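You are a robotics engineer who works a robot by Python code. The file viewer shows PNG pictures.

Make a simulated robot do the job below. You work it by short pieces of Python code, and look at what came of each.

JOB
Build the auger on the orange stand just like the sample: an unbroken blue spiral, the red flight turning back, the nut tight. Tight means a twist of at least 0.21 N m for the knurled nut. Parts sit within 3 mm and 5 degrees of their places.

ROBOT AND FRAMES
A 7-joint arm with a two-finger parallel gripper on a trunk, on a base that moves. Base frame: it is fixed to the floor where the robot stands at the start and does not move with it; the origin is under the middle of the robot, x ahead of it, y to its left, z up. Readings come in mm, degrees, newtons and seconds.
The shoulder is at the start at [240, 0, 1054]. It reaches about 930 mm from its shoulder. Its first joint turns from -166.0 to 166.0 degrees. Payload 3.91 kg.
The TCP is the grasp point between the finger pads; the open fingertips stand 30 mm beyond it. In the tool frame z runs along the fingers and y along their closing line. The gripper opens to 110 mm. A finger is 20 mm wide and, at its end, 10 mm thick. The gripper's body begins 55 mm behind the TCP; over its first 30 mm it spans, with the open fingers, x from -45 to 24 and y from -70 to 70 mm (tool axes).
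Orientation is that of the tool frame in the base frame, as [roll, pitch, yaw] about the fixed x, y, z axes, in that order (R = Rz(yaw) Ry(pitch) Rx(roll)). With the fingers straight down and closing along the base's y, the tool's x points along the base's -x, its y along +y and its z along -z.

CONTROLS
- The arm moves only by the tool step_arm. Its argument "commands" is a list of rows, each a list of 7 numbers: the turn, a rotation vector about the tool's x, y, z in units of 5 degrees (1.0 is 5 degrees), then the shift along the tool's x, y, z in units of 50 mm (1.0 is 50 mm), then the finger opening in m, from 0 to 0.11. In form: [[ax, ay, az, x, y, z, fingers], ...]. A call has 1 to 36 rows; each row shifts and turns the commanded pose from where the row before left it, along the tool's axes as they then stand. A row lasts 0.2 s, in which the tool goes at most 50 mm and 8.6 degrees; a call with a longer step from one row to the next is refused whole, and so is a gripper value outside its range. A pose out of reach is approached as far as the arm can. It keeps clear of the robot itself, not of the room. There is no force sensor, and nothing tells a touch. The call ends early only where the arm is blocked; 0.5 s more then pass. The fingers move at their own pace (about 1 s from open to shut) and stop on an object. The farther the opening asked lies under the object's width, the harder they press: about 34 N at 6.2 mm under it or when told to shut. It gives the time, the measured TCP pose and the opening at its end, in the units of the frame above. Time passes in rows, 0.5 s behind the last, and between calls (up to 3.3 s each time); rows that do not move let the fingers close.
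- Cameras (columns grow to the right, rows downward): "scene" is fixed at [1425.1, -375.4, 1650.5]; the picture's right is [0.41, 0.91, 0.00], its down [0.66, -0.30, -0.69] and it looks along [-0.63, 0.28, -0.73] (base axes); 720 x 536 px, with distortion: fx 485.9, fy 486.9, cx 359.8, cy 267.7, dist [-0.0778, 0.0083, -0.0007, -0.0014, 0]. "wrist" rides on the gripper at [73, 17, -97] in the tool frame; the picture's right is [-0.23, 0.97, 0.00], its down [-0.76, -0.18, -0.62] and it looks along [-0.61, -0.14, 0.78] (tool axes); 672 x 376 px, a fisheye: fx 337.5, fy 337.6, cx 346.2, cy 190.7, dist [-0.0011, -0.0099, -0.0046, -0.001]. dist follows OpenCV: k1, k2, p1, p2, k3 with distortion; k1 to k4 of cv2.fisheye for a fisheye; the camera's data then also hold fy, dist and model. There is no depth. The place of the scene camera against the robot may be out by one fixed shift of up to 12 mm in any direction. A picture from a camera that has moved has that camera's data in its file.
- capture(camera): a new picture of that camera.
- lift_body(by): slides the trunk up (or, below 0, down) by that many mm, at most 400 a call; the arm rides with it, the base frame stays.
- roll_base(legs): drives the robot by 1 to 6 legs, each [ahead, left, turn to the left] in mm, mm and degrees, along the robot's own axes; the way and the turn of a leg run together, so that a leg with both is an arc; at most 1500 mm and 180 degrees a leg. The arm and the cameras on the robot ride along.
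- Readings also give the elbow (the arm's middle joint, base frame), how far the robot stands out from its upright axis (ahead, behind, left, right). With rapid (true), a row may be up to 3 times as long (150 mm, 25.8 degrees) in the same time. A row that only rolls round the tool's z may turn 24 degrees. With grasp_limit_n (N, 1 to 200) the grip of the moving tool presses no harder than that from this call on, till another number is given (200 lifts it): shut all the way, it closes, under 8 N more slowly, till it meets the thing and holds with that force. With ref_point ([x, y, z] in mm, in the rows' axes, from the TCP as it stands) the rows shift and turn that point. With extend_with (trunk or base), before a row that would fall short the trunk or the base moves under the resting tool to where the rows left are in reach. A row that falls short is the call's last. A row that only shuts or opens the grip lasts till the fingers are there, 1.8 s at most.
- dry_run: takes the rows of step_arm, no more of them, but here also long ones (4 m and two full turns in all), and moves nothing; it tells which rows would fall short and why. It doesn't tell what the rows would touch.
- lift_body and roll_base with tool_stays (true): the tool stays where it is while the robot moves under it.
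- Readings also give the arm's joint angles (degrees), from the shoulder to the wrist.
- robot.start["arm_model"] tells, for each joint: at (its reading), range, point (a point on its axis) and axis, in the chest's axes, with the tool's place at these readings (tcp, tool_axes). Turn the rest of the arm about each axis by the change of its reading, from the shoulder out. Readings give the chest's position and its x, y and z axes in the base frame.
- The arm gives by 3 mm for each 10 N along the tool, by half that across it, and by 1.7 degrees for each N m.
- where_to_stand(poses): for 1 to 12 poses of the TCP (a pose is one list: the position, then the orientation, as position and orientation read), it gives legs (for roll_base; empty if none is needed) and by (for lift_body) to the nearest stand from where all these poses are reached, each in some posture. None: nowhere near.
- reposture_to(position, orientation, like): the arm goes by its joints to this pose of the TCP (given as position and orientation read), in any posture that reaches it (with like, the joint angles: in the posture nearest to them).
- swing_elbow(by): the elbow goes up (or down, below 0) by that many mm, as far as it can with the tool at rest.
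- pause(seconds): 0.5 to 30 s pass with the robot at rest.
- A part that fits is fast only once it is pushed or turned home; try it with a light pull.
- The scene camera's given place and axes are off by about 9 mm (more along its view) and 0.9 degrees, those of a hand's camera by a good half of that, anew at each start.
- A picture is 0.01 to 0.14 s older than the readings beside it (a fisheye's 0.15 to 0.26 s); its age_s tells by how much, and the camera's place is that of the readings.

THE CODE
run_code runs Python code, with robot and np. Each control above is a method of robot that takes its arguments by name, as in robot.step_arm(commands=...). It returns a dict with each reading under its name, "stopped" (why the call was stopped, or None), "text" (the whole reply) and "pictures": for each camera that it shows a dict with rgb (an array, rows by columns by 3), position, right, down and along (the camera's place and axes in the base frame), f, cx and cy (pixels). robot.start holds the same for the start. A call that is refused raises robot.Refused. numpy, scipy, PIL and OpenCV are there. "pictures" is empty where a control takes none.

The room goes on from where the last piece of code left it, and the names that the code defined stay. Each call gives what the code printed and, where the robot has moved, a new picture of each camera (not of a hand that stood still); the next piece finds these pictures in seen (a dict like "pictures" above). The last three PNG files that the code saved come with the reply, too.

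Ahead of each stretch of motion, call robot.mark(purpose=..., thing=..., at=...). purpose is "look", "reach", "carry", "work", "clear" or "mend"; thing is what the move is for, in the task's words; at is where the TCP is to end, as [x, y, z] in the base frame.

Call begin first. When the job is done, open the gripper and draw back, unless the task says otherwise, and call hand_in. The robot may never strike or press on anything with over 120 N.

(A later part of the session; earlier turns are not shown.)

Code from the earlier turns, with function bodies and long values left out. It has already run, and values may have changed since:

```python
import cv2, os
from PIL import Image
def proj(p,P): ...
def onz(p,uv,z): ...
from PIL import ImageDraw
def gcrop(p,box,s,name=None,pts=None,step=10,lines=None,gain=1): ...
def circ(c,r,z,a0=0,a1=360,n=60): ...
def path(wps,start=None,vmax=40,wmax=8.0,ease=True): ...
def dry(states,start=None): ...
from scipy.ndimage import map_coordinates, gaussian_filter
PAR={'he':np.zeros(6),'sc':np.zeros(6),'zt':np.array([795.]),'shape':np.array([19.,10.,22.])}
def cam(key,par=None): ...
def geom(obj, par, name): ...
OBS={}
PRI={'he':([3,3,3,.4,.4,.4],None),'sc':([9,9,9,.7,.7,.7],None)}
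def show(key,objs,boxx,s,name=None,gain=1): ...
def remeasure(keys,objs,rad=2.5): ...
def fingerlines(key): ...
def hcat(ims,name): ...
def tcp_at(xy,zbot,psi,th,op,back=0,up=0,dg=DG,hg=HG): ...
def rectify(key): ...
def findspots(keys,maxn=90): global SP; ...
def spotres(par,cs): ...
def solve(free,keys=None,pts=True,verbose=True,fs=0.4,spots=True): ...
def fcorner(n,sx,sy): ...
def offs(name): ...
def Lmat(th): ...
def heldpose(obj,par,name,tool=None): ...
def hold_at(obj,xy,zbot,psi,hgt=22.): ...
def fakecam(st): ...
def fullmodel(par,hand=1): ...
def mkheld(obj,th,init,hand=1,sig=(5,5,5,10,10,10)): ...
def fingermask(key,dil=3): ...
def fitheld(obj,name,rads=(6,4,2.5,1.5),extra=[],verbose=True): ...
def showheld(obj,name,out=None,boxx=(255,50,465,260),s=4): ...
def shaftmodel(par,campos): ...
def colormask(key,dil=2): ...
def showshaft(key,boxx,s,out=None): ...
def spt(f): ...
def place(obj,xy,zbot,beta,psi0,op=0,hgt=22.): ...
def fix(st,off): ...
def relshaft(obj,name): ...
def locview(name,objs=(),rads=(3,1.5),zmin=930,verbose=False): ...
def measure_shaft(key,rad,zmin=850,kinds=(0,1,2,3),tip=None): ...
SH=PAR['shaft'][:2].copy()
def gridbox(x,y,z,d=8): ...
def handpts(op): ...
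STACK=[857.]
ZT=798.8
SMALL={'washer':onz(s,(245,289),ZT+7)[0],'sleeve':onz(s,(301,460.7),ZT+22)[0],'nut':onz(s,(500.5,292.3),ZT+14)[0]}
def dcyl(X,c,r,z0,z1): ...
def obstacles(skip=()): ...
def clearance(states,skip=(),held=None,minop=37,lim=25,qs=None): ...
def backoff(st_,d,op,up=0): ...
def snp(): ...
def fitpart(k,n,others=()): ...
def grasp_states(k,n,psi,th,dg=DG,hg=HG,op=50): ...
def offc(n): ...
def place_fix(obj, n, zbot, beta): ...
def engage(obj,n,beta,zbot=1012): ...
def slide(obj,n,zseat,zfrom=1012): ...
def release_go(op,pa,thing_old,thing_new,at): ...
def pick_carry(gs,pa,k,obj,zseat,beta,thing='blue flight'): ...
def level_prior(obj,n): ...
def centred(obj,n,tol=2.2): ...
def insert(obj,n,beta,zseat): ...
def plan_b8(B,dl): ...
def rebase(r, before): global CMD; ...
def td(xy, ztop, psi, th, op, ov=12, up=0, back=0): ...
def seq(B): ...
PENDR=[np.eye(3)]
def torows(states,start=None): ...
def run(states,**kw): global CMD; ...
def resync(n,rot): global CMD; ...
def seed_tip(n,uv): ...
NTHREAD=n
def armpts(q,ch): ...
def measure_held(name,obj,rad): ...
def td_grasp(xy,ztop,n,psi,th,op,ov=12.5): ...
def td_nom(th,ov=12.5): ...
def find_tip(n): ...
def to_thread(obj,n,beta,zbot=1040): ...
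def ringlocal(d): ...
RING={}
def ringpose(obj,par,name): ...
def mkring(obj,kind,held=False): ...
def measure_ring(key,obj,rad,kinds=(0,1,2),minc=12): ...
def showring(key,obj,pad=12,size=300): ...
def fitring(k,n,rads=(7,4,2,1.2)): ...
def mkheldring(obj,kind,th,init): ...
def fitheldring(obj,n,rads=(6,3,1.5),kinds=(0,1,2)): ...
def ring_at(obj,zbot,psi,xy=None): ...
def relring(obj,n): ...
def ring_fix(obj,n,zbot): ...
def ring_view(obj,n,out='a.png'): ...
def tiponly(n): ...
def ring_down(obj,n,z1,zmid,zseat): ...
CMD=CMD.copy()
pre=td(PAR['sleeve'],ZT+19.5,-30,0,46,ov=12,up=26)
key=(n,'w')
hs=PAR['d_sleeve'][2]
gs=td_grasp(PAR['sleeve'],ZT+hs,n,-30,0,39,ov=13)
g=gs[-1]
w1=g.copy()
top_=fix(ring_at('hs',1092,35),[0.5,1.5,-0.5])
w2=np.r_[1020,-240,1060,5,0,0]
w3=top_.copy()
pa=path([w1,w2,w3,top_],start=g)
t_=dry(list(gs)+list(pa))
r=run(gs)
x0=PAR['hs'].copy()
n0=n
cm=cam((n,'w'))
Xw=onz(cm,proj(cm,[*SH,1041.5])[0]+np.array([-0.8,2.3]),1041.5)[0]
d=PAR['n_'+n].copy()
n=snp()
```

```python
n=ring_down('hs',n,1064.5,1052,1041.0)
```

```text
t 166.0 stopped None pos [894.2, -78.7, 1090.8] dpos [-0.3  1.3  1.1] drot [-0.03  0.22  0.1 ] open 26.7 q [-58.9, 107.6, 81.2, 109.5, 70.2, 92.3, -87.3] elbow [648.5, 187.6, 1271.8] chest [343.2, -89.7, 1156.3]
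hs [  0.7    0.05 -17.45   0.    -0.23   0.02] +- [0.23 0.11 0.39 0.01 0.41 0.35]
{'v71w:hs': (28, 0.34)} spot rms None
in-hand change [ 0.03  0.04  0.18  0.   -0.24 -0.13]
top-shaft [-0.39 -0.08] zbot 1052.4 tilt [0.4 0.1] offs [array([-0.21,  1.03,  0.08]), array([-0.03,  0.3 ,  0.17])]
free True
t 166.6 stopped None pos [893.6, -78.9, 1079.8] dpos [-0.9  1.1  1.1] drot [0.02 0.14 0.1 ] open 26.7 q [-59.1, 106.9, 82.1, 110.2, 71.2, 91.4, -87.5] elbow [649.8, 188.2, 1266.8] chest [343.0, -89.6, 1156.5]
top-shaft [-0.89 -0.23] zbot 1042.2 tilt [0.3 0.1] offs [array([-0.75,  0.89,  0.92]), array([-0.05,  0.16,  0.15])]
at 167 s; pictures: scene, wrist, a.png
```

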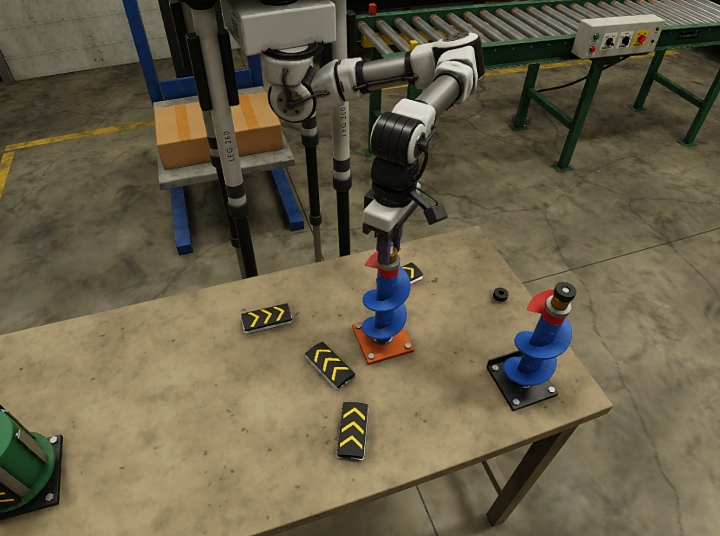

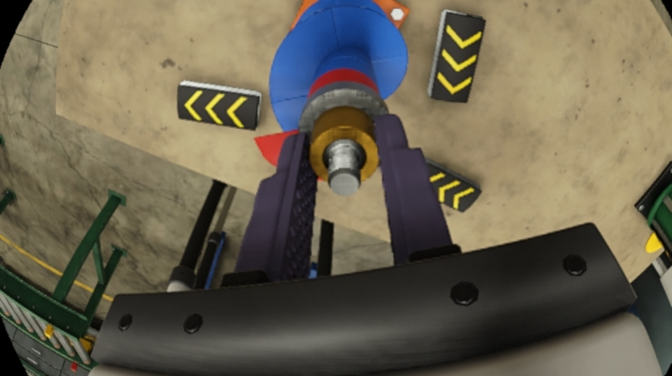

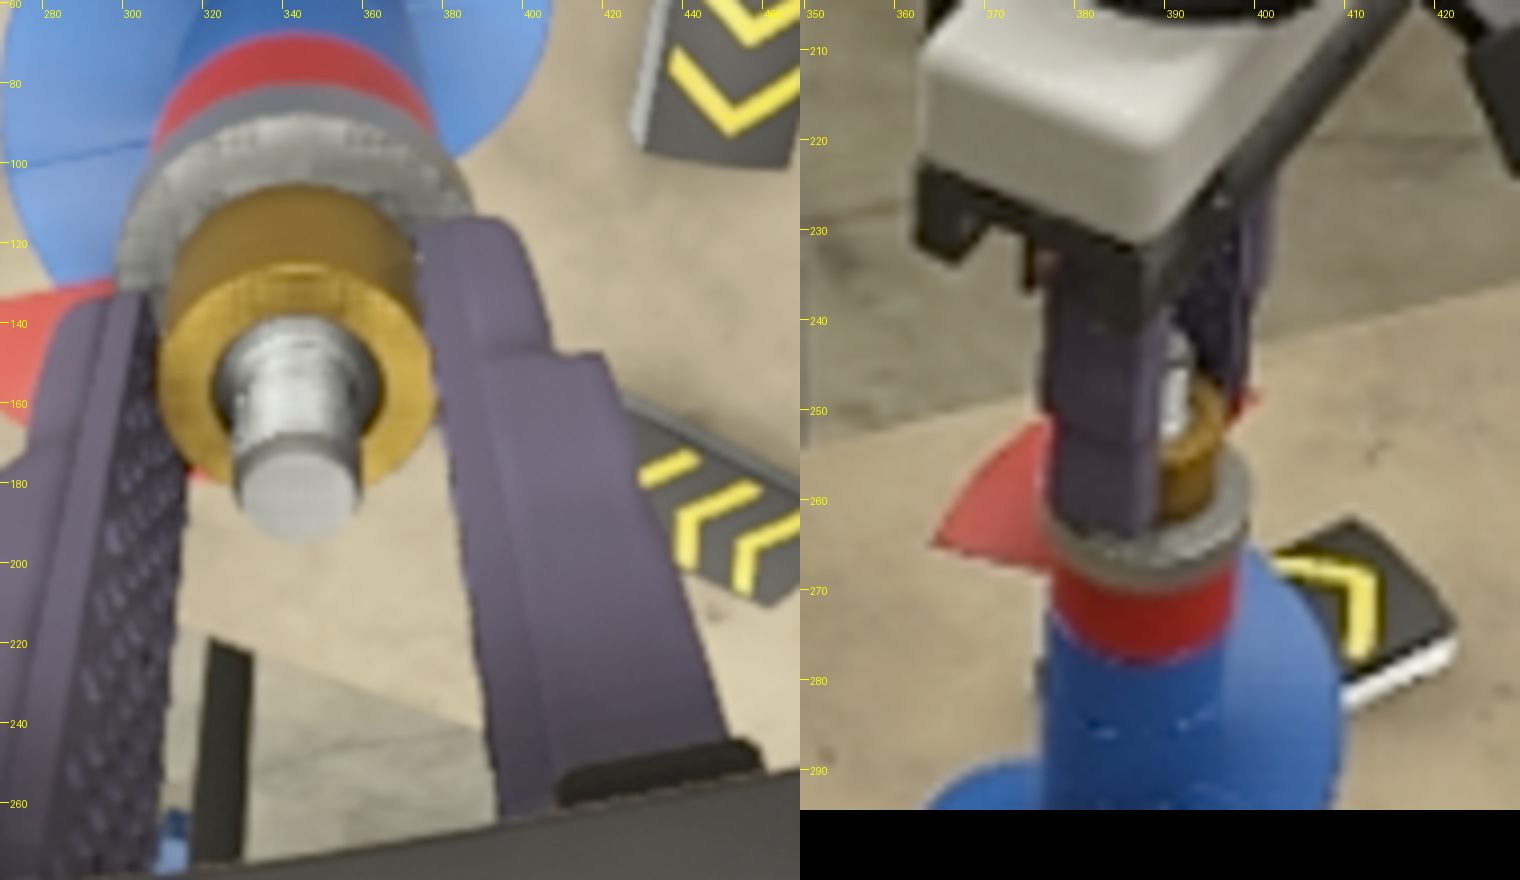

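```python
nt=NTHREAD; key=(nt,'w')
for rad in(5,3,1.5):
    OBS[(key,'shaftw')]=measure_shaft(key,rad,zmin=995,kinds=(0,1,2)); solve(['n_'+nt],[(key,'shaftw')],pts=False,spots=False,verbose=2 if rad<2 else 0)
cm=cam(key); o=cm['position']; a0=np.arctan2(o[1]-SH[1],o[0]-SH[0]); print(o,np.degrees(a0))
A,Z=np.meshgrid(a0+np.radians(np.linspace(-75,75,600)),np.linspace(1074,1056,720))
uv=proj(cm,np.c_[SH[0]+6*np.cos(A).ravel(),SH[1]+6*np.sin(A).ravel(),Z.ravel()]).astype(np.float32)
U=cv2.remap(cm['f32'].astype(np.float32),uv[:,0].reshape(A.shape),uv[:,1].reshape(A.shape),cv2.INTER_CUBIC).mean(2)
hp=U-gaussian_filter(U,(35,3)); im=Image.fromarray(np.clip(np.hstack([U,128+5*hp]),0,255).astype(np.uint8)).convert('RGB'); d=ImageDraw.Draw(im)
for z in range(1058,1074,2): y=(1074-z)*40; d.line([0,y,25,y],fill='yellow'); d.text((28,y-4),str(z),fill='yellow'); d.line([600,y,620,y],fill='yellow'); d.line([1180,y,1200,y],fill='yellow')
im.save('a.png')
```

```text
n_v47 [ 0.79 -0.63 -0.25  0.03  0.01  0.02] +- [0.13 0.18 0.37 0.1  0.09 0.1 ]
{'v47w:shaftw': (25, 0.45)} spot rms None
[ 864.49196667  -33.79739143 1108.03360675] 124.43739061387895
at 167 s; pictures: a.png
```

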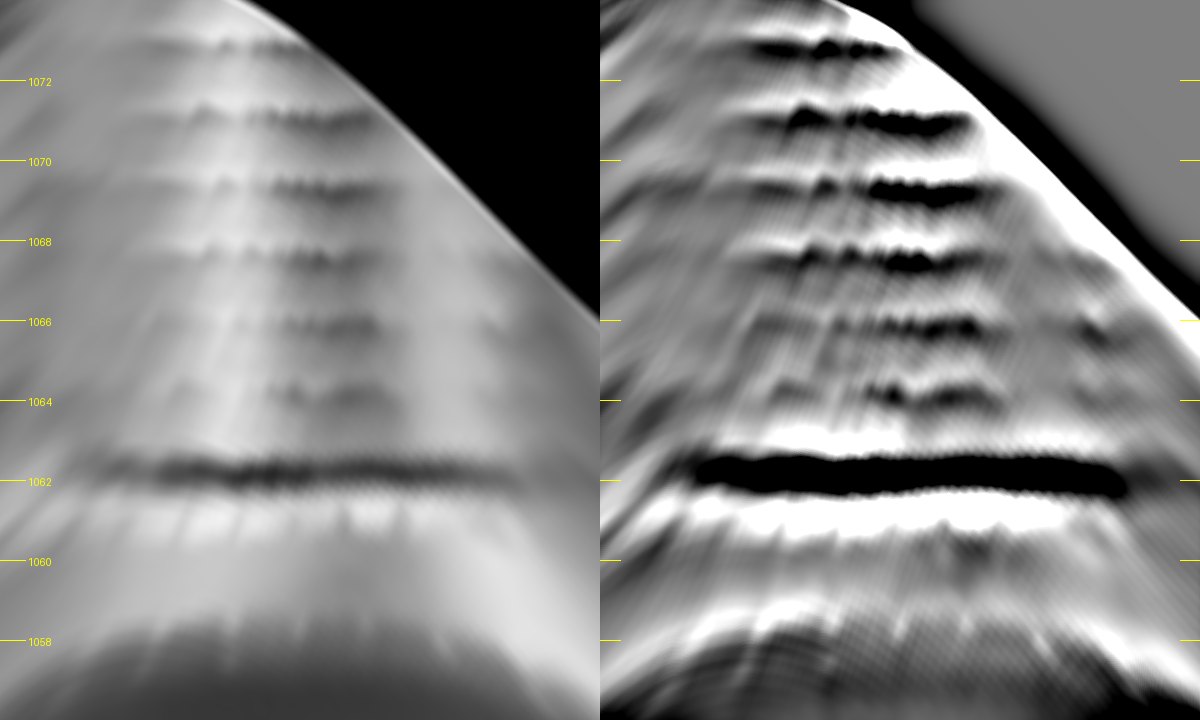

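```python
find_tip(n); tiponly(n); relring('hs',n); NREF=n
# the washer on the shaft, as a landmark for the nut
PAR['mw']=np.r_[SH,1041.7]; PRI['mw']=([.4,.4,1.0],PAR['mw'].copy()); RING['mw']=('washer',False)
_rp=ringpose
def ringpose(obj,par,name):
    if obj in('mw','ms','mn'): return par[obj][:3].copy(),np.eye(3)
    return _rp(obj,par,name)
mkring('mw','washer')
STACK[0]=1042.
op=CMD.copy(); op[5]=44
OFF=np.array([-0.3,1.2,0.3])
pre=fix(td(PAR['nut'],ZT+18,112,0,50,ov=11,up=26),OFF); gq=td(PAR['nut'],ZT+18,112,0,44,ov=11)
w1=op.copy(); w1[2]+=42; w2=np.r_[896,-25,1122,52,0,46]
pa=path([w1,w2,np.r_[898,140,1010,92,0,50],pre],start=op,vmax=42); clearance(list(pa)+[gq],lim=30); t_=dry(list(pa)+[gq]); print(t_); print(pa.round(0))
```

```text
tip shift px [0.  1.5] 5.9
n_v72 [ 0.38 -0.02 -0.27 -0.    0.   -0.  ] +- [0.28 0.14 0.38 0.1  0.1  0.1 ]
{'v72w:shaftw': (15, 0.32)} spot rms None
top-shaft [-0.51 -0.26] zbot 1042.0 tilt [0.3 0.1] offs [array([-0.38,  0.86,  0.66]), array([-0.05,  0.16,  0.15])]
n 15 clear {('fing', 'tip'): (13.2, 0), ('fing', 'auger'): (26.8, 0), ('fing', 'nut'): (3.0, 14), ('fing', 'table'): (7.0, 14)} 
  qmin [ -79.   90.   79.   88.   67.   73. -123.] qmax [-59. 111. 107. 109.  89.  94. -87.] qend [ -77.   90.  107.   88.   89.   73. -123.]
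every row is in reach
[[ 895.  -80. 1099.   35.    0.   44.]
 [ 895.  -69. 1122.   38.    0.   44.]
 [ 896.  -45. 1122.   46.    0.   45.]
 [ 896.  -18. 1122.   54.    0.   46.]
 [ 897.   11. 1113.   61.    0.   47.]
 [ 897.   43. 1095.   69.    0.   48.]
 [ 897.   75. 1072.   77.    0.   49.]
 [ 898.  105. 1046.   84.    0.   50.]
 [ 898.  133. 1017.   90.    0.   50.]
 [ 898.  159.  986.   97.    0.   50.]
 [ 898.  182.  953.  102.    0.   50.]
 [ 899.  201.  917.  107.    0.   50.]
 [ 899.  217.  880.  110.    0.   50.]
 [ 899.  224.  862.  112.    0.   50.]]
at 167 s; pictures: scene, wrist
```

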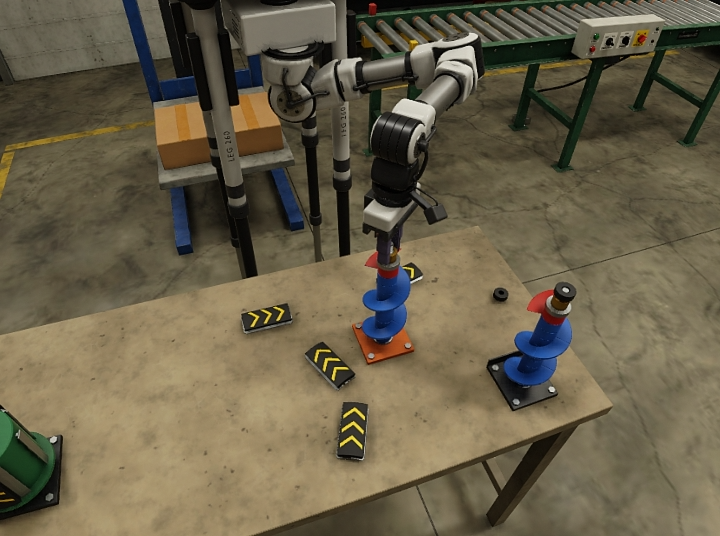

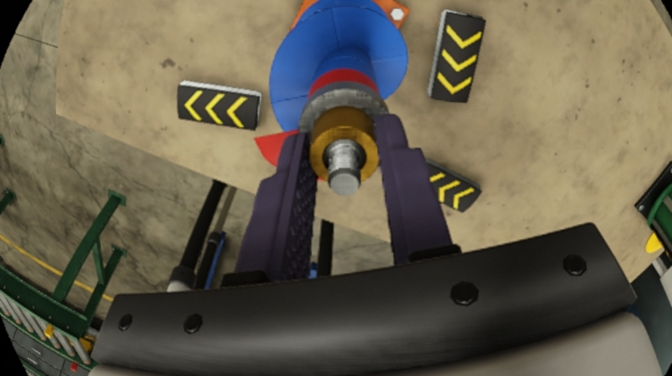

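```python
robot.mark(purpose='clear',thing='brass sleeve',at=[round(x) for x in pa[1][:3]]); run([op]); NREF=snp()
robot.mark(purpose='reach',thing='knurled nut',at=[round(x) for x in gq[:3]]); run(pa)
n=snp(); PAR['d_nut']=np.array([16.4,6.3,18.0]); key=(n,'w'); old=PAR['nut'].copy(); PRI['nut']=([1.5,1.5],old); PRI['d_nut']=([.3,.4,.4],PAR['d_nut'].copy())
for rad in(7,4,2,1.2):
    OBS[(key,'nut')]=measure_ring(key,'nut',rad,kinds=(0,1),minc=7); solve(['nut','n_'+n]+(['d_nut'] if rad<3 else []),[(key,'nut')],pts=False,spots=False,verbose=rad<2,fs=max(.3,rad/4))
print(PAR['nut']-old,offs(n))
cm=cam(key); uv=proj(cm,geom('nut',PAR,n)[0])[OBS[(key,'nut')][:,0].astype(int)]
hcat([gcrop(cm,(295,65,400,180),7,pts=uv,gain=2.2,step=20),gcrop(cam((NREF,'w')),(285,60,405,210),5,gain=1.5,step=20)],'a.png')
gcrop(cam((n,'s')),(355,230,425,300),10,'b.png',gain=1.4)
```

```text
t 168.1 stopped None pos [893.1, -79.5, 1078.6] dpos [-1.4  0.5 -0.1] drot [0.02 0.14 0.1 ] open 43.8 q [-59.1, 106.8, 82.3, 110.3, 71.4, 91.2, -87.6] elbow [646.9, 187.4, 1265.4] chest [343.1, -89.7, 1156.3]
t 171.5 stopped None pos [897.3, 225.0, 861.1] dpos [-1.5  1.4 -0.4] drot [-0.08  0.19  0.2 ] open 49.9 q [-77.9, 92.8, 105.8, 89.6, 87.0, 74.4, -123.0] elbow [551.5, 254.8, 1160.1] chest [341.9, -90.4, 1153.5]
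nut [897.8  224.97] +- [0.49 0.56]
d_nut [16.51  6.53 18.03] +- [0.1  0.07 0.39]
{'v74w:nut': (52, 0.35)} spot rms None
[-0.66605216  0.12866711] (array([-1.54095344,  0.91150568, -1.03190882]), array([-0.06638033,  0.18216532,  0.26334288]))
at 171 s; pictures: scene, wrist, a.png, b.png
```

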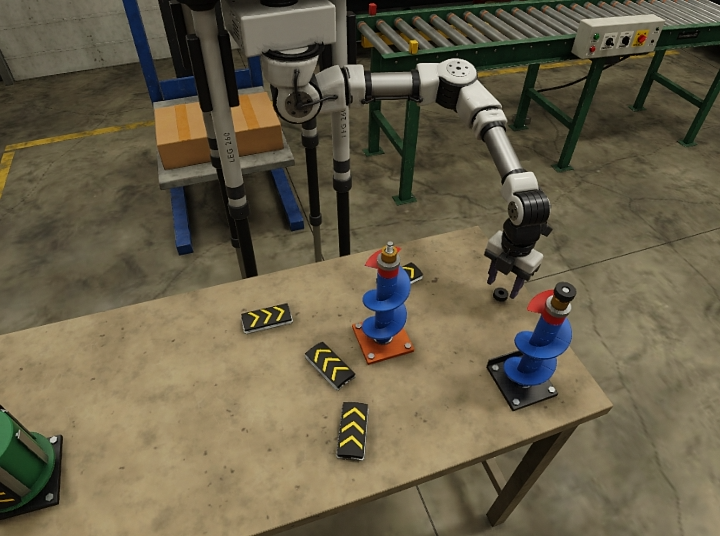

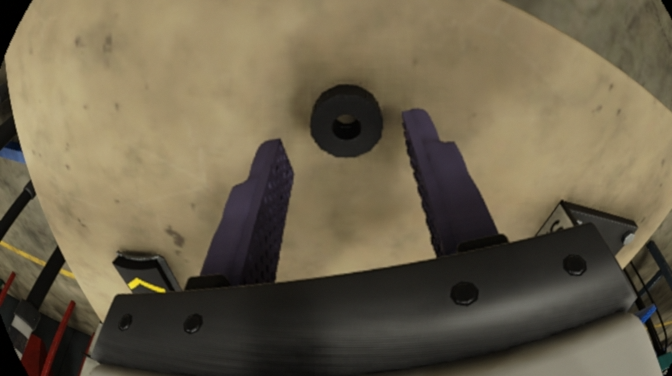

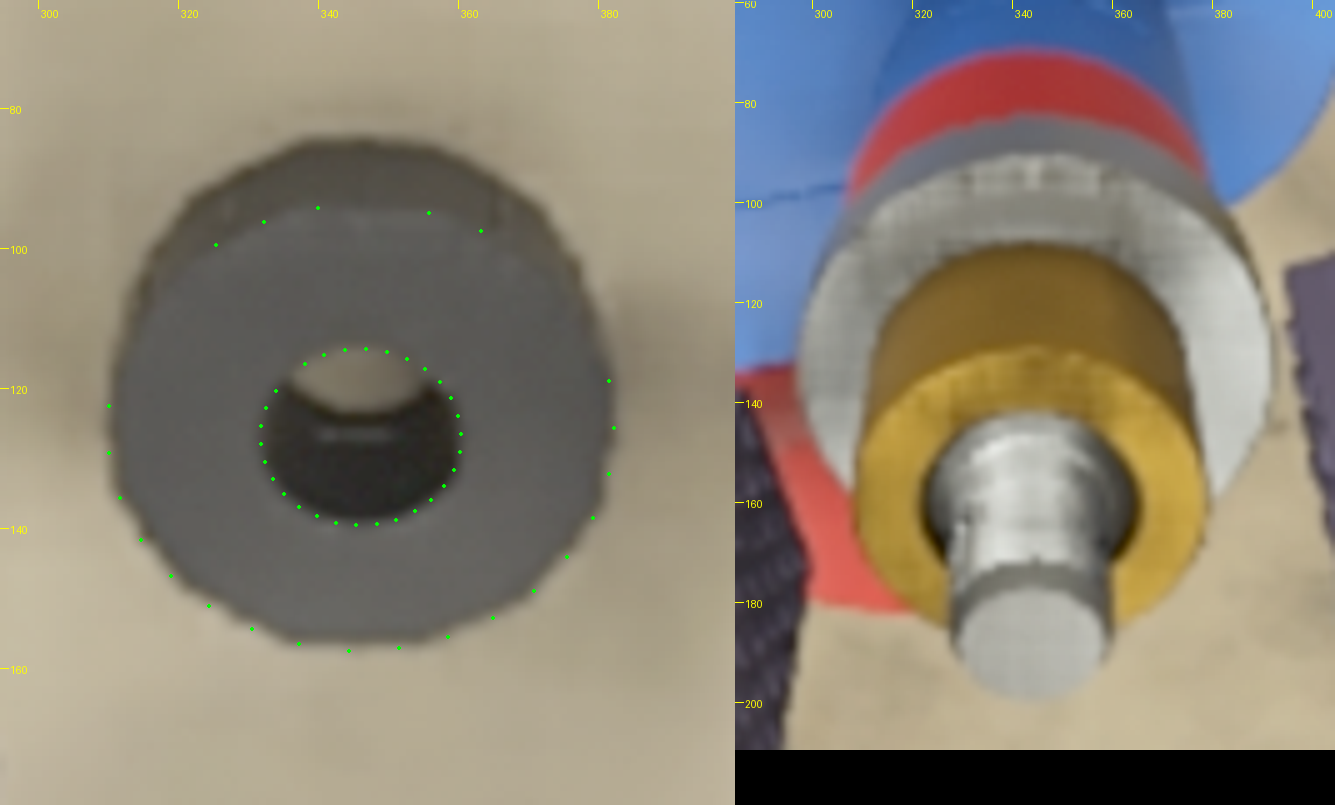

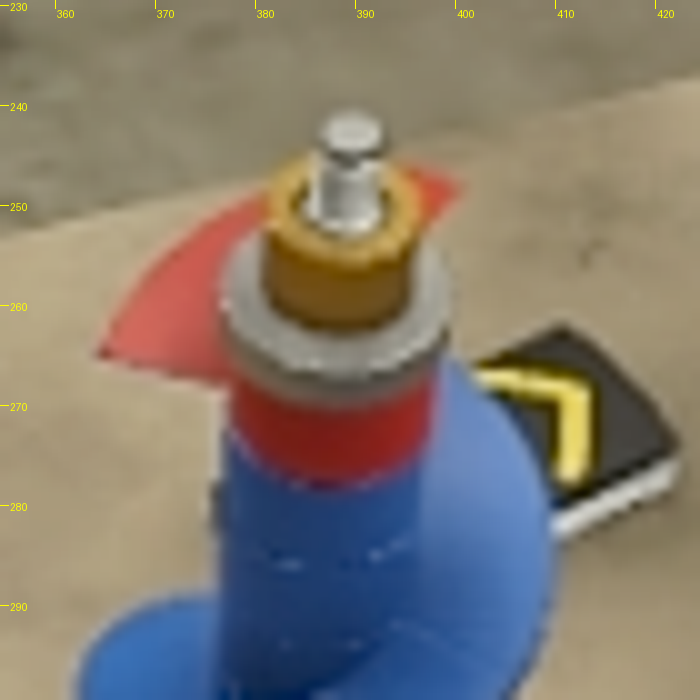

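```python
nn_=n
PAR['ms']=np.r_[SH,1061.5]; PRI['ms']=([.4,.4,1.0],PAR['ms'].copy()); mkring('ms','sleeve')
def landmarks(n,rads=(5,3,1.5),free=False,hide=None,verbose=True):
    key=(n,'w'); cm=cam(key)
    for rad in rads:
        cm=cam(key)
        for o in('mw','ms'):
            m=measure_ring(key,o,rad,kinds=(0,))
            X=geom(o,PAR,n)[0][m[:,0].astype(int)]; d=cm['position'][:2]-SH; d/=np.linalg.norm(d); keep=((X[:,:2]-SH)@d)/np.linalg.norm(X[:,:2]-SH,axis=1)>(-0.1 if o=='mw' else -0.3)
            if hide is not None:
                hull=cv2.convexHull(proj(cm,np.vstack([circ(hide,17.5,hide[2]),circ(hide,17.5,hide[2]-10.5),circ(hide,13,hide[2]-18)])).astype(np.float32))
                keep&=np.array([cv2.pointPolygonTest(hull,(float(u),float(v)),True)<-1.5 for u,v in proj(cm,X)],bool)
            OBS[(key,o)]=m[keep]
        solve(['mw','ms'] if free else ['n_'+n],[(key,'mw'),(key,'ms')],pts=False,spots=False,verbose=2 if verbose and rad==rads[-1] else 0,fs=max(.3,rad/4))
find_tip(NREF); tiponly(NREF); landmarks(NREF,free=True)
n=nn_
gs=td_grasp(PAR['nut'],ZT+18,n,112,0,43,ov=11.5); clearance(gs,skip=('nut',),lim=30)
mkheldring('hn','nut',0,td_nom(0,11.5))
top_=fix(ring_at('hn',1087,112),[-0.8,1.0,0]); g=gs[-1]
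w1=g.copy(); w1[:3]+=[0,-4,50]; w2=np.r_[897,90,1060,112,0,0]; w3=top_.copy(); w3[:3]+=[0,45,6]
pa=path([w1,w2,w3,top_],start=g); clearance(pa,skip=('nut',),lim=30); t_=dry(list(gs)+list(pa)); print(t_); assert t_=='every row is in reach'
def fitheldnut(n,rads=(6,3,1.5)):
    key=(n,'w')
    for rad in rads:
        OBS[(key,'hn')]=measure_ring(key,'hn',rad,(0,1),minc=7); solve(['hn'],[(key,'hn')],pts=False,spots=False,verbose=rad==rads[-1],fs=max(.3,rad/4))
r=run(gs); n=snp(); fitheldnut(n); x0=PAR['hn'].copy(); n0=n
assert 30<r['opening']<35
SMALL.pop('nut')
robot.mark(purpose='carry',thing='knurled nut',at=[round(x) for x in ring_at('hn',1078,112)[:3]])
run(pa); n=snp(); fitheldnut(n,(3,1.5)); print(PAR['hn']-x0); c=relring('hn',n); landmarks(n,hide=c); relring('hn',n)
def nutview(n,s=5):
    cm=cam((n,'w')); c,M=heldpose('hn',PAR,n)
    return gcrop(cm,(280,50,420,210),s,gain=1.9,step=20,lines=[proj(cm,circ(SH,5,PAR['sdim'][4])),proj(cm,circ(PAR['mw'],20.9,PAR['mw'][2])),proj(cm,circ(PAR['ms'],13.7,PAR['ms'][2])),proj(cm,circ(c,6.5,c[2])),proj(cm,circ(c,16.5,c[2]))])
hcat([gcrop(cam((n0,'w')),(280,50,420,210),5,gain=1.9,step=20),nutview(n)],'a.png')
```

```text
tip shift px [0. 4.] 6.3
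n_v73 [ 1.02  0.27 -0.8  -0.    0.   -0.  ] +- [0.28 0.14 0.38 0.1  0.1  0.1 ]
{'v73w:shaftw': (16, 0.35)} spot rms None
mw [ 894.66  -78.97 1041.35] +- [0.23 0.16 0.65]
ms [ 895.26  -78.38 1062.72] +- [0.27 0.14 0.56]
{'v73w:mw': (15, 0.63), 'v73w:ms': (17, 0.64)} spot rms None
n 6 clear {('fing', 'table'): (7.5, 2)} 
  qmin [ -78.   91.  106.   88.   87.   73. -123.] qmax [ -77.   92.  107.   89.   89.   74. -123.] qend [ -77.   91.  107.   88.   89.   73. -123.]
n 13 clear {('fing', 'table'): (26.8, 0), ('fing', 'tip'): (16.9, 12)} 
  qmin [ -79.   92.   82.   89.   62.   74. -160.] qmax [ -60.  118.  106.  107.   87.   90. -123.] qend [ -60.  118.   83.  107.   62.   88. -160.]
every row is in reach
t 173.3 stopped None pos [898.4, 224.4, 836.2] dpos [-0.9  0.3 -0.1] drot [0.02 0.22 0.2 ] open 32.8 q [-77.2, 90.8, 107.5, 88.4, 88.6, 72.6, -123.0] elbow [553.9, 253.3, 1148.6] chest [342.0, -90.4, 1153.5]
hn [  0.84   0.14 -19.06   0.    -0.    -0.19] +- [0.3  0.09 0.48 0.01 0.44 0.43]
{'v75w:hn': (50, 0.37)} spot rms None
t 176.5 stopped None pos [895.5, -78.6, 1120.9] dpos [-0.5  0.9 -2.6] drot [0.02 0.22 0.2 ] open 32.8 q [-59.6, 114.1, 81.1, 107.1, 64.3, 91.0, -161.7] elbow [636.1, 175.1, 1305.7] chest [342.3, -90.2, 1155.1]
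hn [  0.76   0.17 -19.22  -0.    -0.01  -0.11] +- [0.33 0.11 0.52 0.01 0.45 0.44]
{'v76w:hn': (43, 0.38)} spot rms None
[-0.08421914  0.02601781 -0.15860041 -0.00000011 -0.00615065  0.07669066]
top-shaft [-0.07  0.53] zbot 1084.3 tilt [ 0.2 -0.1] offs [array([-0.36,  0.88, -1.94]), array([0.04, 0.2 , 0.23])]
n_v76 [-0.56 -0.23  0.2   0.01  0.04 -0.  ] +- [0.17 0.2  0.45 0.1  0.1  0.1 ]
{'v76w:mw': (15, 0.33), 'v76w:ms': (7, 0.94)} spot rms None
top-shaft [-0.64  0.31] zbot 1084.5 tilt [ 0.3 -0.2] offs [array([-0.91,  0.65, -1.74]), array([0.05, 0.24, 0.23])]
at 176 s; pictures: scene, wrist, a.png
```

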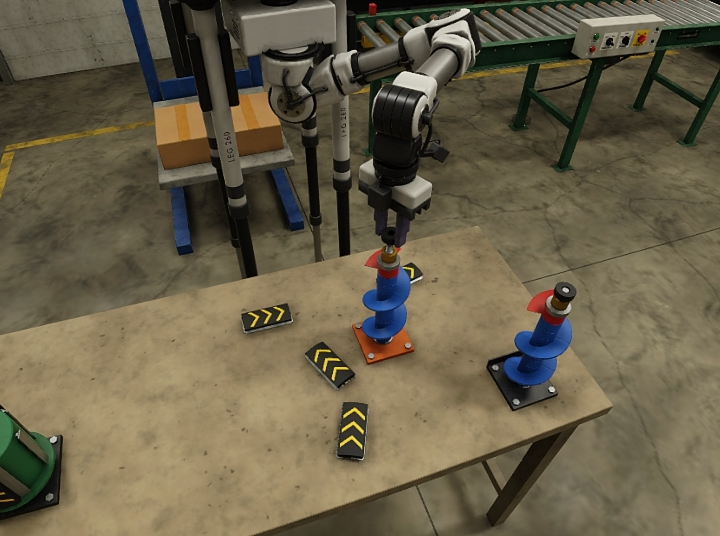

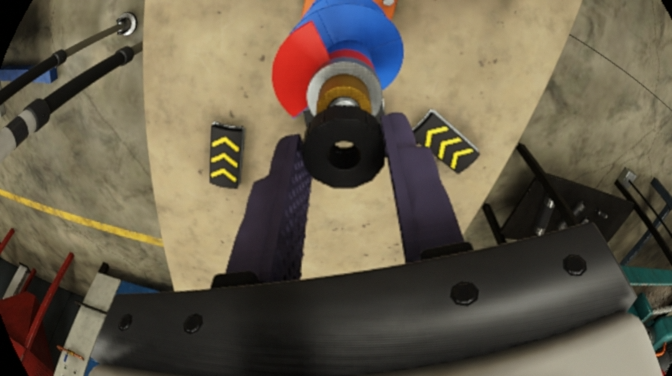

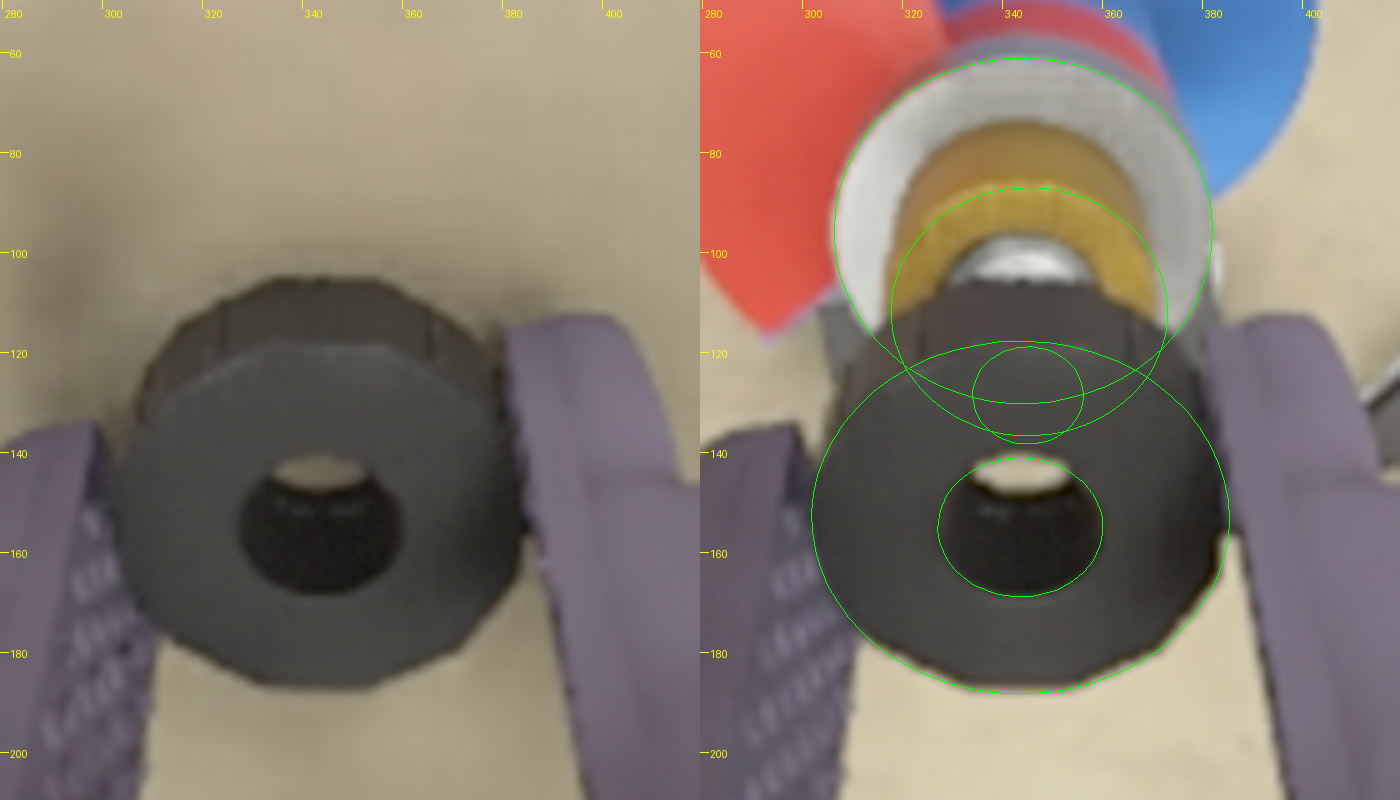

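```python
d=PAR['n_'+n].copy(); d[:2]+=[0.6,0.25]; PAR['n_'+n]=d
robot.mark(purpose='work',thing='knurled nut',at=[895,-79,1098])
OFFN=offs(n)[0].copy(); OFFN[2]=-1.0
a=fix(ring_at('hn',1082,112),OFFN); b=fix(ring_at('hn',1075,112),OFFN)
run([a]+list(path([b],start=a,vmax=3,ease=False))); n=snp(); c=relring('hn',n); landmarks(n,hide=c,verbose=False); relring('hn',n)
hcat([nutview(n),gcrop(cam((n,'s')),(355,205,425,285),10,gain=1.4)],'a.png')
```

```text
t 177.5 stopped None pos [894.8, -77.8, 1113.7] dpos [-1.1  2.3  0.5] drot [0.02 0.22 0.2 ] open 32.8 q [-59.4, 113.6, 82.0, 107.6, 65.1, 90.2, -162.0] elbow [639.4, 172.6, 1302.8] chest [342.3, -90.3, 1155.1]
top-shaft [-0.44 -0.15] zbot 1076.2 tilt [ 0.3 -0.1] offs [array([-0.67,  0.77,  0.22]), array([-0.02,  0.23,  0.25])]
top-shaft [ 0.15 -0.18] zbot 1076.2 tilt [ 0.2 -0.1] offs [array([-0.09,  0.73,  0.23]), array([-0.02,  0.21,  0.25])]
at 178 s; pictures: scene, wrist, a.png
```

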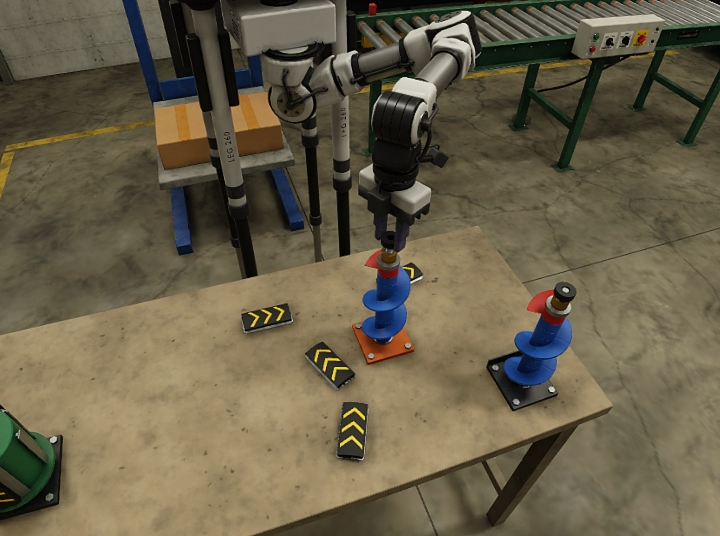

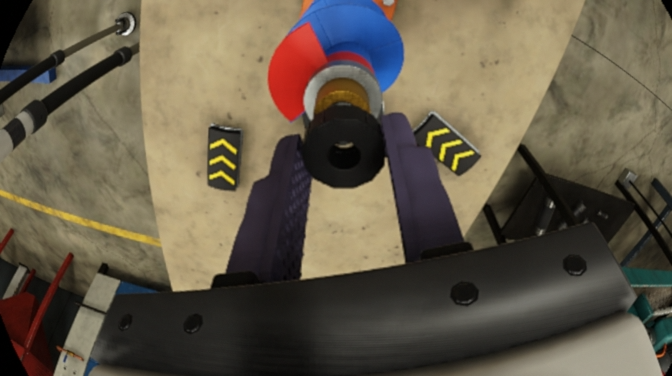

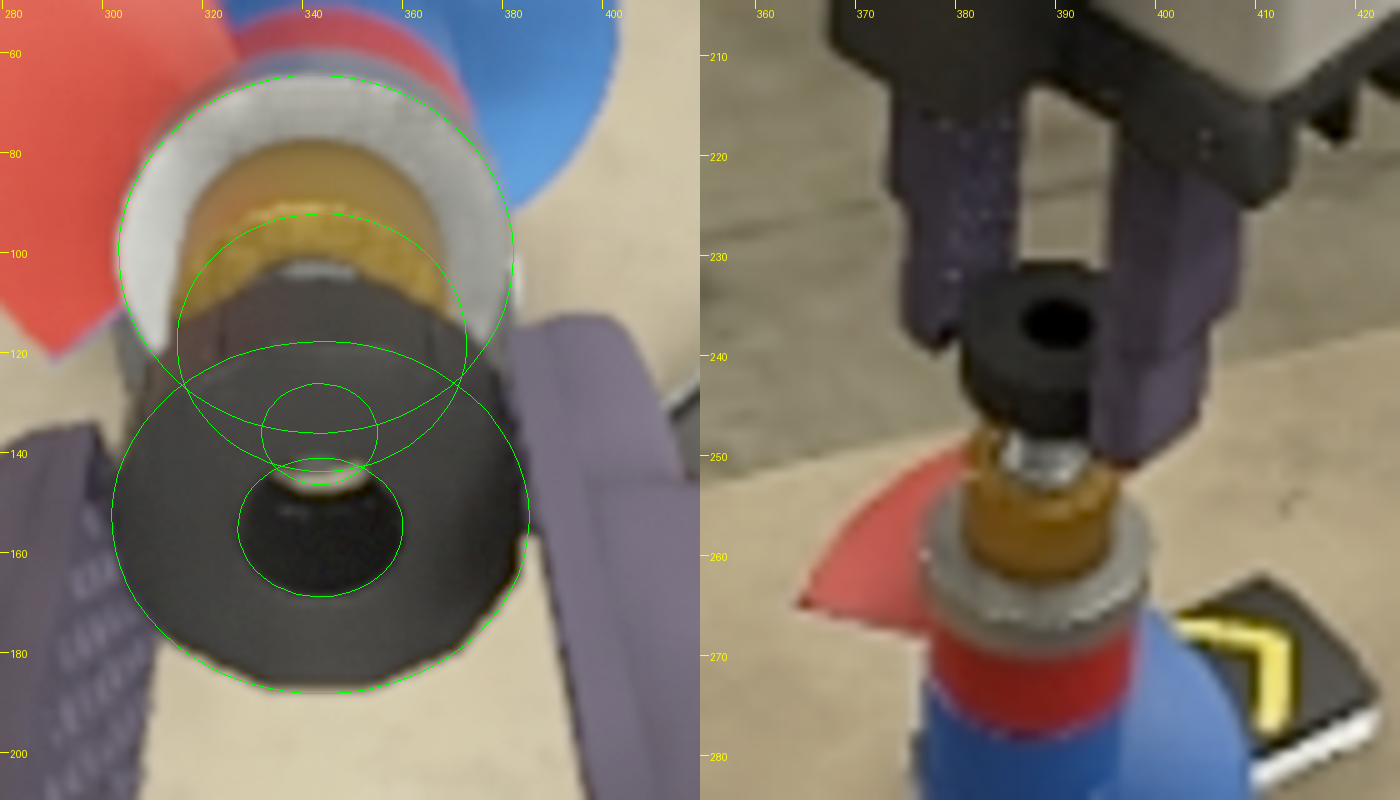

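```python
n=snp()
hcat([nutview(n), gcrop(cam((n,'s')),(355,205,425,300),8,gain=1.4), gcrop(cam((n,'s')),(520,260,600,340),8,gain=1.4)],'a.png')
Image.fromarray(cam((n,'w'))['rgb']).resize((1344,752),Image.BICUBIC).save('b.png')
print(PENDR)
```

```text
[array([[1., 0., 0.],
       [0., 1., 0.],
       [0., 0., 1.]])]
at 178 s; pictures: a.png, b.png
```

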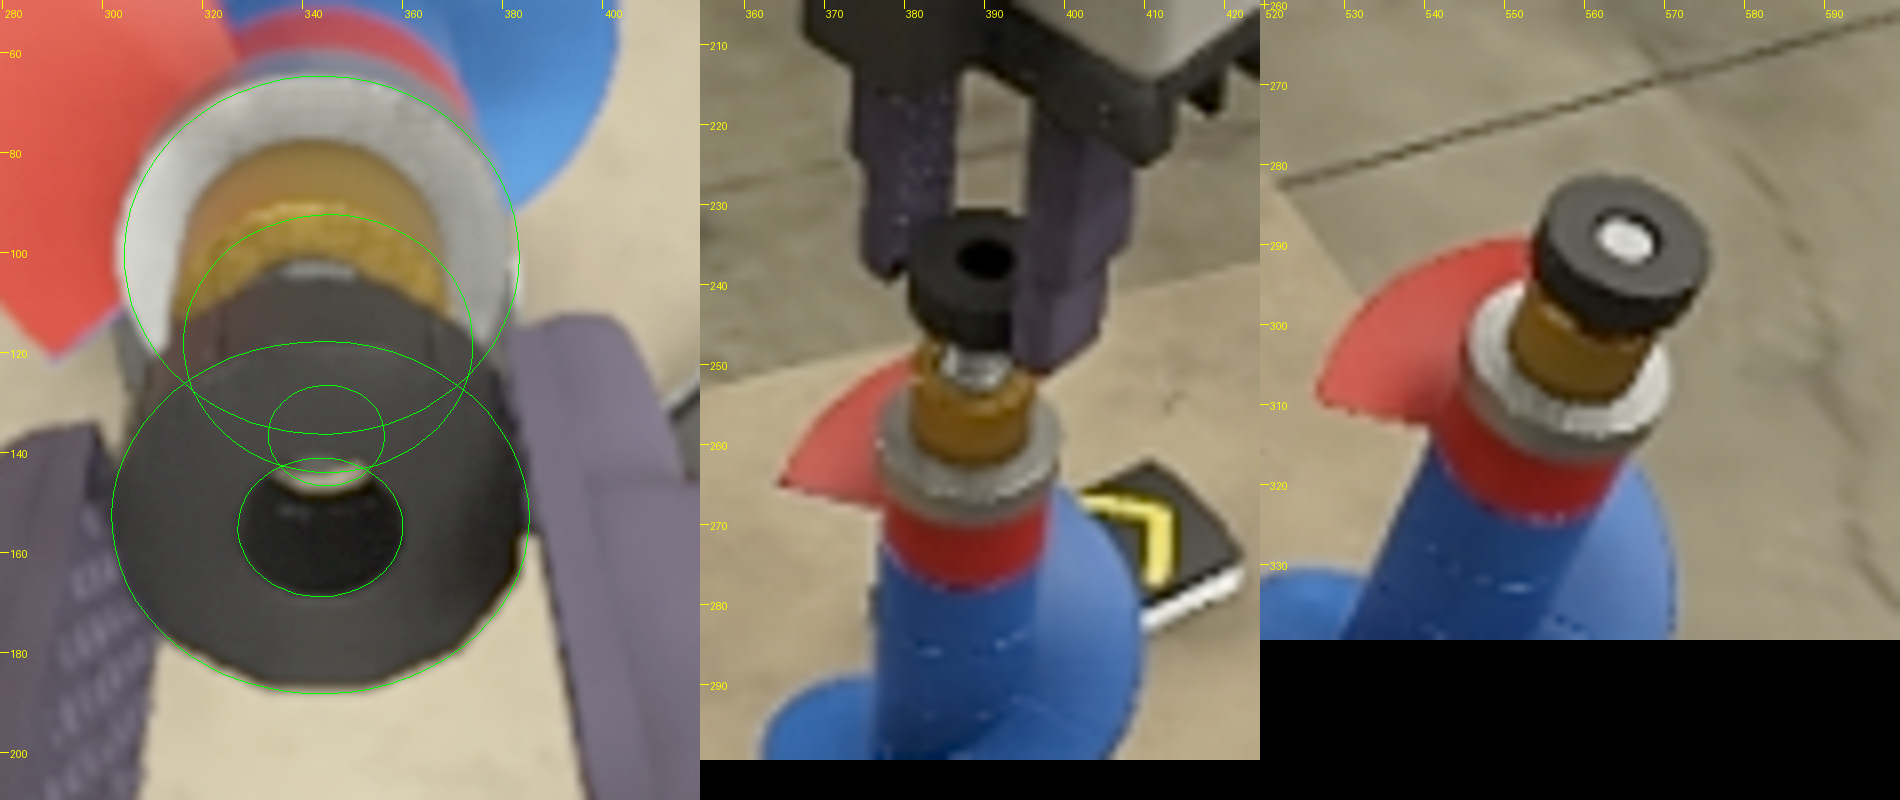

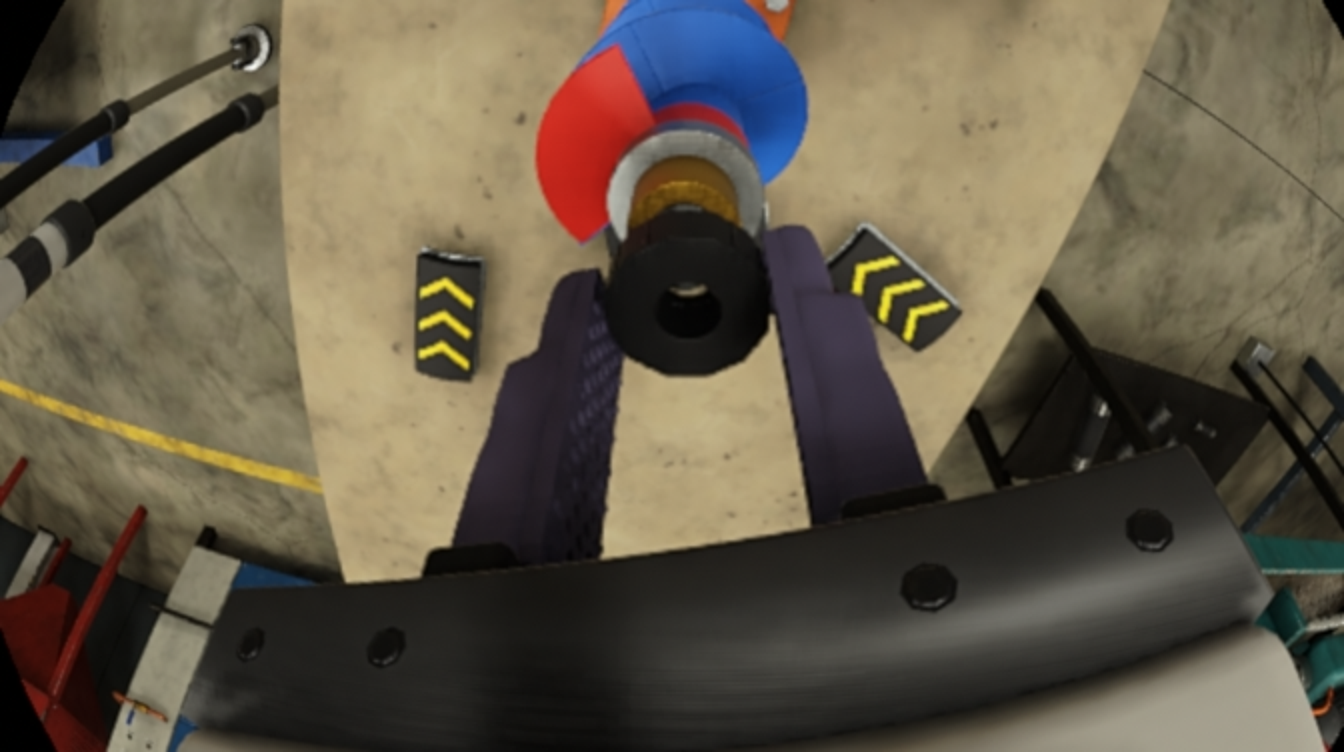

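```python
robot.mark(purpose='work',thing='knurled nut',at=[895.2,-78.5,1110.2])
s=CMD.copy(); s[2]-=3.0
r=run([ (CMD+s)/2, s])
n=snp(); fitheldnut(n); c=relring('hn',n); landmarks(n,hide=c,verbose=False); c=relring('hn',n)
hcat([nutview(n), gcrop(cam((n,'s')),(355,205,425,300),8,gain=1.4)],'a.png')
```

```text
t 178.2 stopped None pos [895.3, -78.6, 1109.3] dpos [-0.6  1.5 -0.9] drot [0.02 0.22 0.2 ] open 32.8 q [-59.4, 113.3, 82.4, 107.8, 65.4, 89.8, -162.1] elbow [635.9, 174.5, 1303.6] chest [342.3, -90.3, 1155.1]
hn [  0.62   0.16 -19.37   0.     0.03  -0.19] +- [0.35 0.1  0.54 0.01 0.45 0.44]
{'v79w:hn': (43, 0.34)} spot rms None
top-shaft [-0.34 -0.2 ] zbot 1071.7 tilt [ 0.3 -0.2] offs [array([-0.64,  0.83, -1.17]), array([0.02, 0.19, 0.22])]
top-shaft [ 0.11 -0.4 ] zbot 1071.8 tilt [ 0.3 -0.2] offs [array([-0.2 ,  0.63, -1.01]), array([0.01, 0.17, 0.22])]
at 178 s; pictures: scene, wrist, a.png
```

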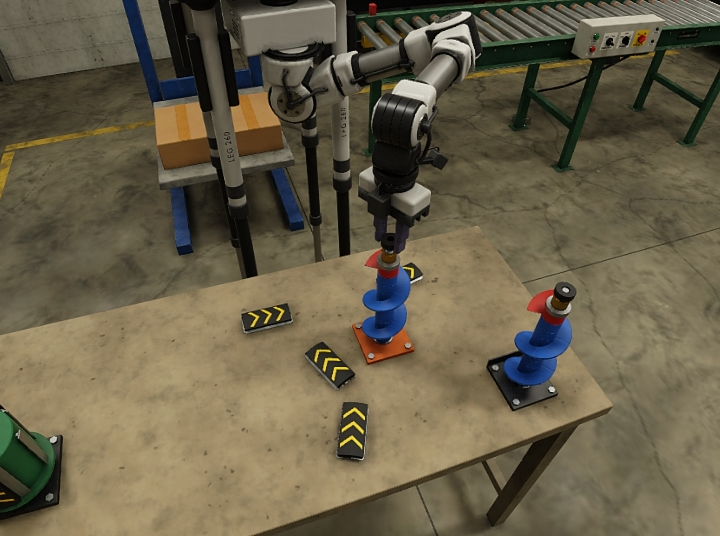

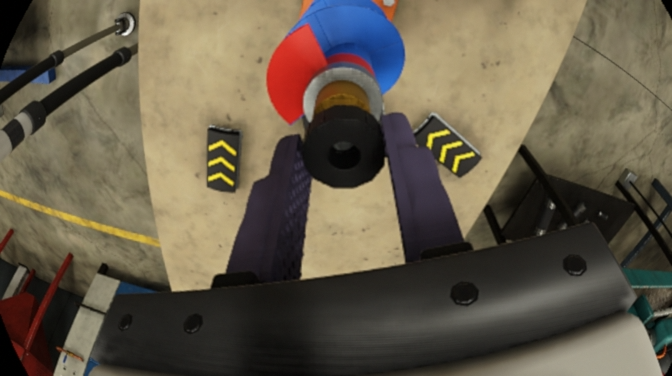

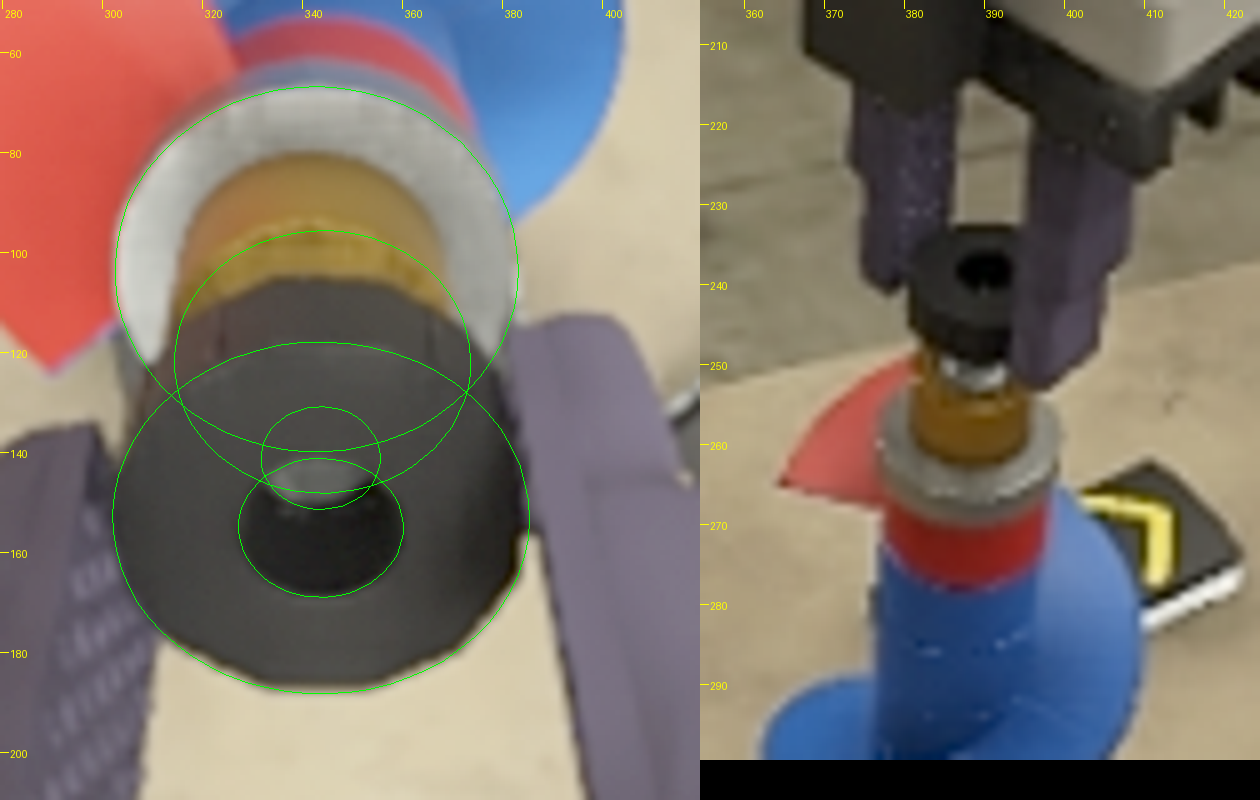

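```python
robot.mark(purpose='work',thing='knurled nut',at=[895.2,-78.5,1104.2])
s=CMD.copy(); s[2]-=5.0; s[1]+=0.2
r=run([ (CMD+s)/2, s])
n=snp(); fitheldnut(n); c=relring('hn',n); landmarks(n,hide=c,verbose=False); c=relring('hn',n)
hcat([nutview(n), gcrop(cam((n,'s')),(355,205,425,300),8,gain=1.4)],'a.png')
```

```text
t 178.9 stopped None pos [895.7, -79.0, 1106.0] dpos [-0.2  0.9  0.8] drot [-0.02  0.32  0.2 ] open 32.8 q [-59.4, 113.1, 82.7, 108.1, 65.6, 89.5, -162.2] elbow [640.4, 175.8, 1302.2] chest [342.0, -90.3, 1155.2]
hn [  0.63   0.19 -19.42  -0.    -0.09  -0.24] +- [0.34 0.1  0.53 0.01 0.45 0.44]
{'v80w:hn': (42, 0.32)} spot rms None
top-shaft [-0.42 -0.14] zbot 1067.7 tilt [ 0.3 -0.3] offs [array([-0.66,  0.69, -0.08]), array([0.  , 0.28, 0.23])]
top-shaft [-0.47 -0.27] zbot 1067.6 tilt [ 0.3 -0.2] offs [array([-0.72,  0.56, -0.16]), array([-0.  ,  0.28,  0.23])]
at 179 s; pictures: scene, wrist, a.png
```

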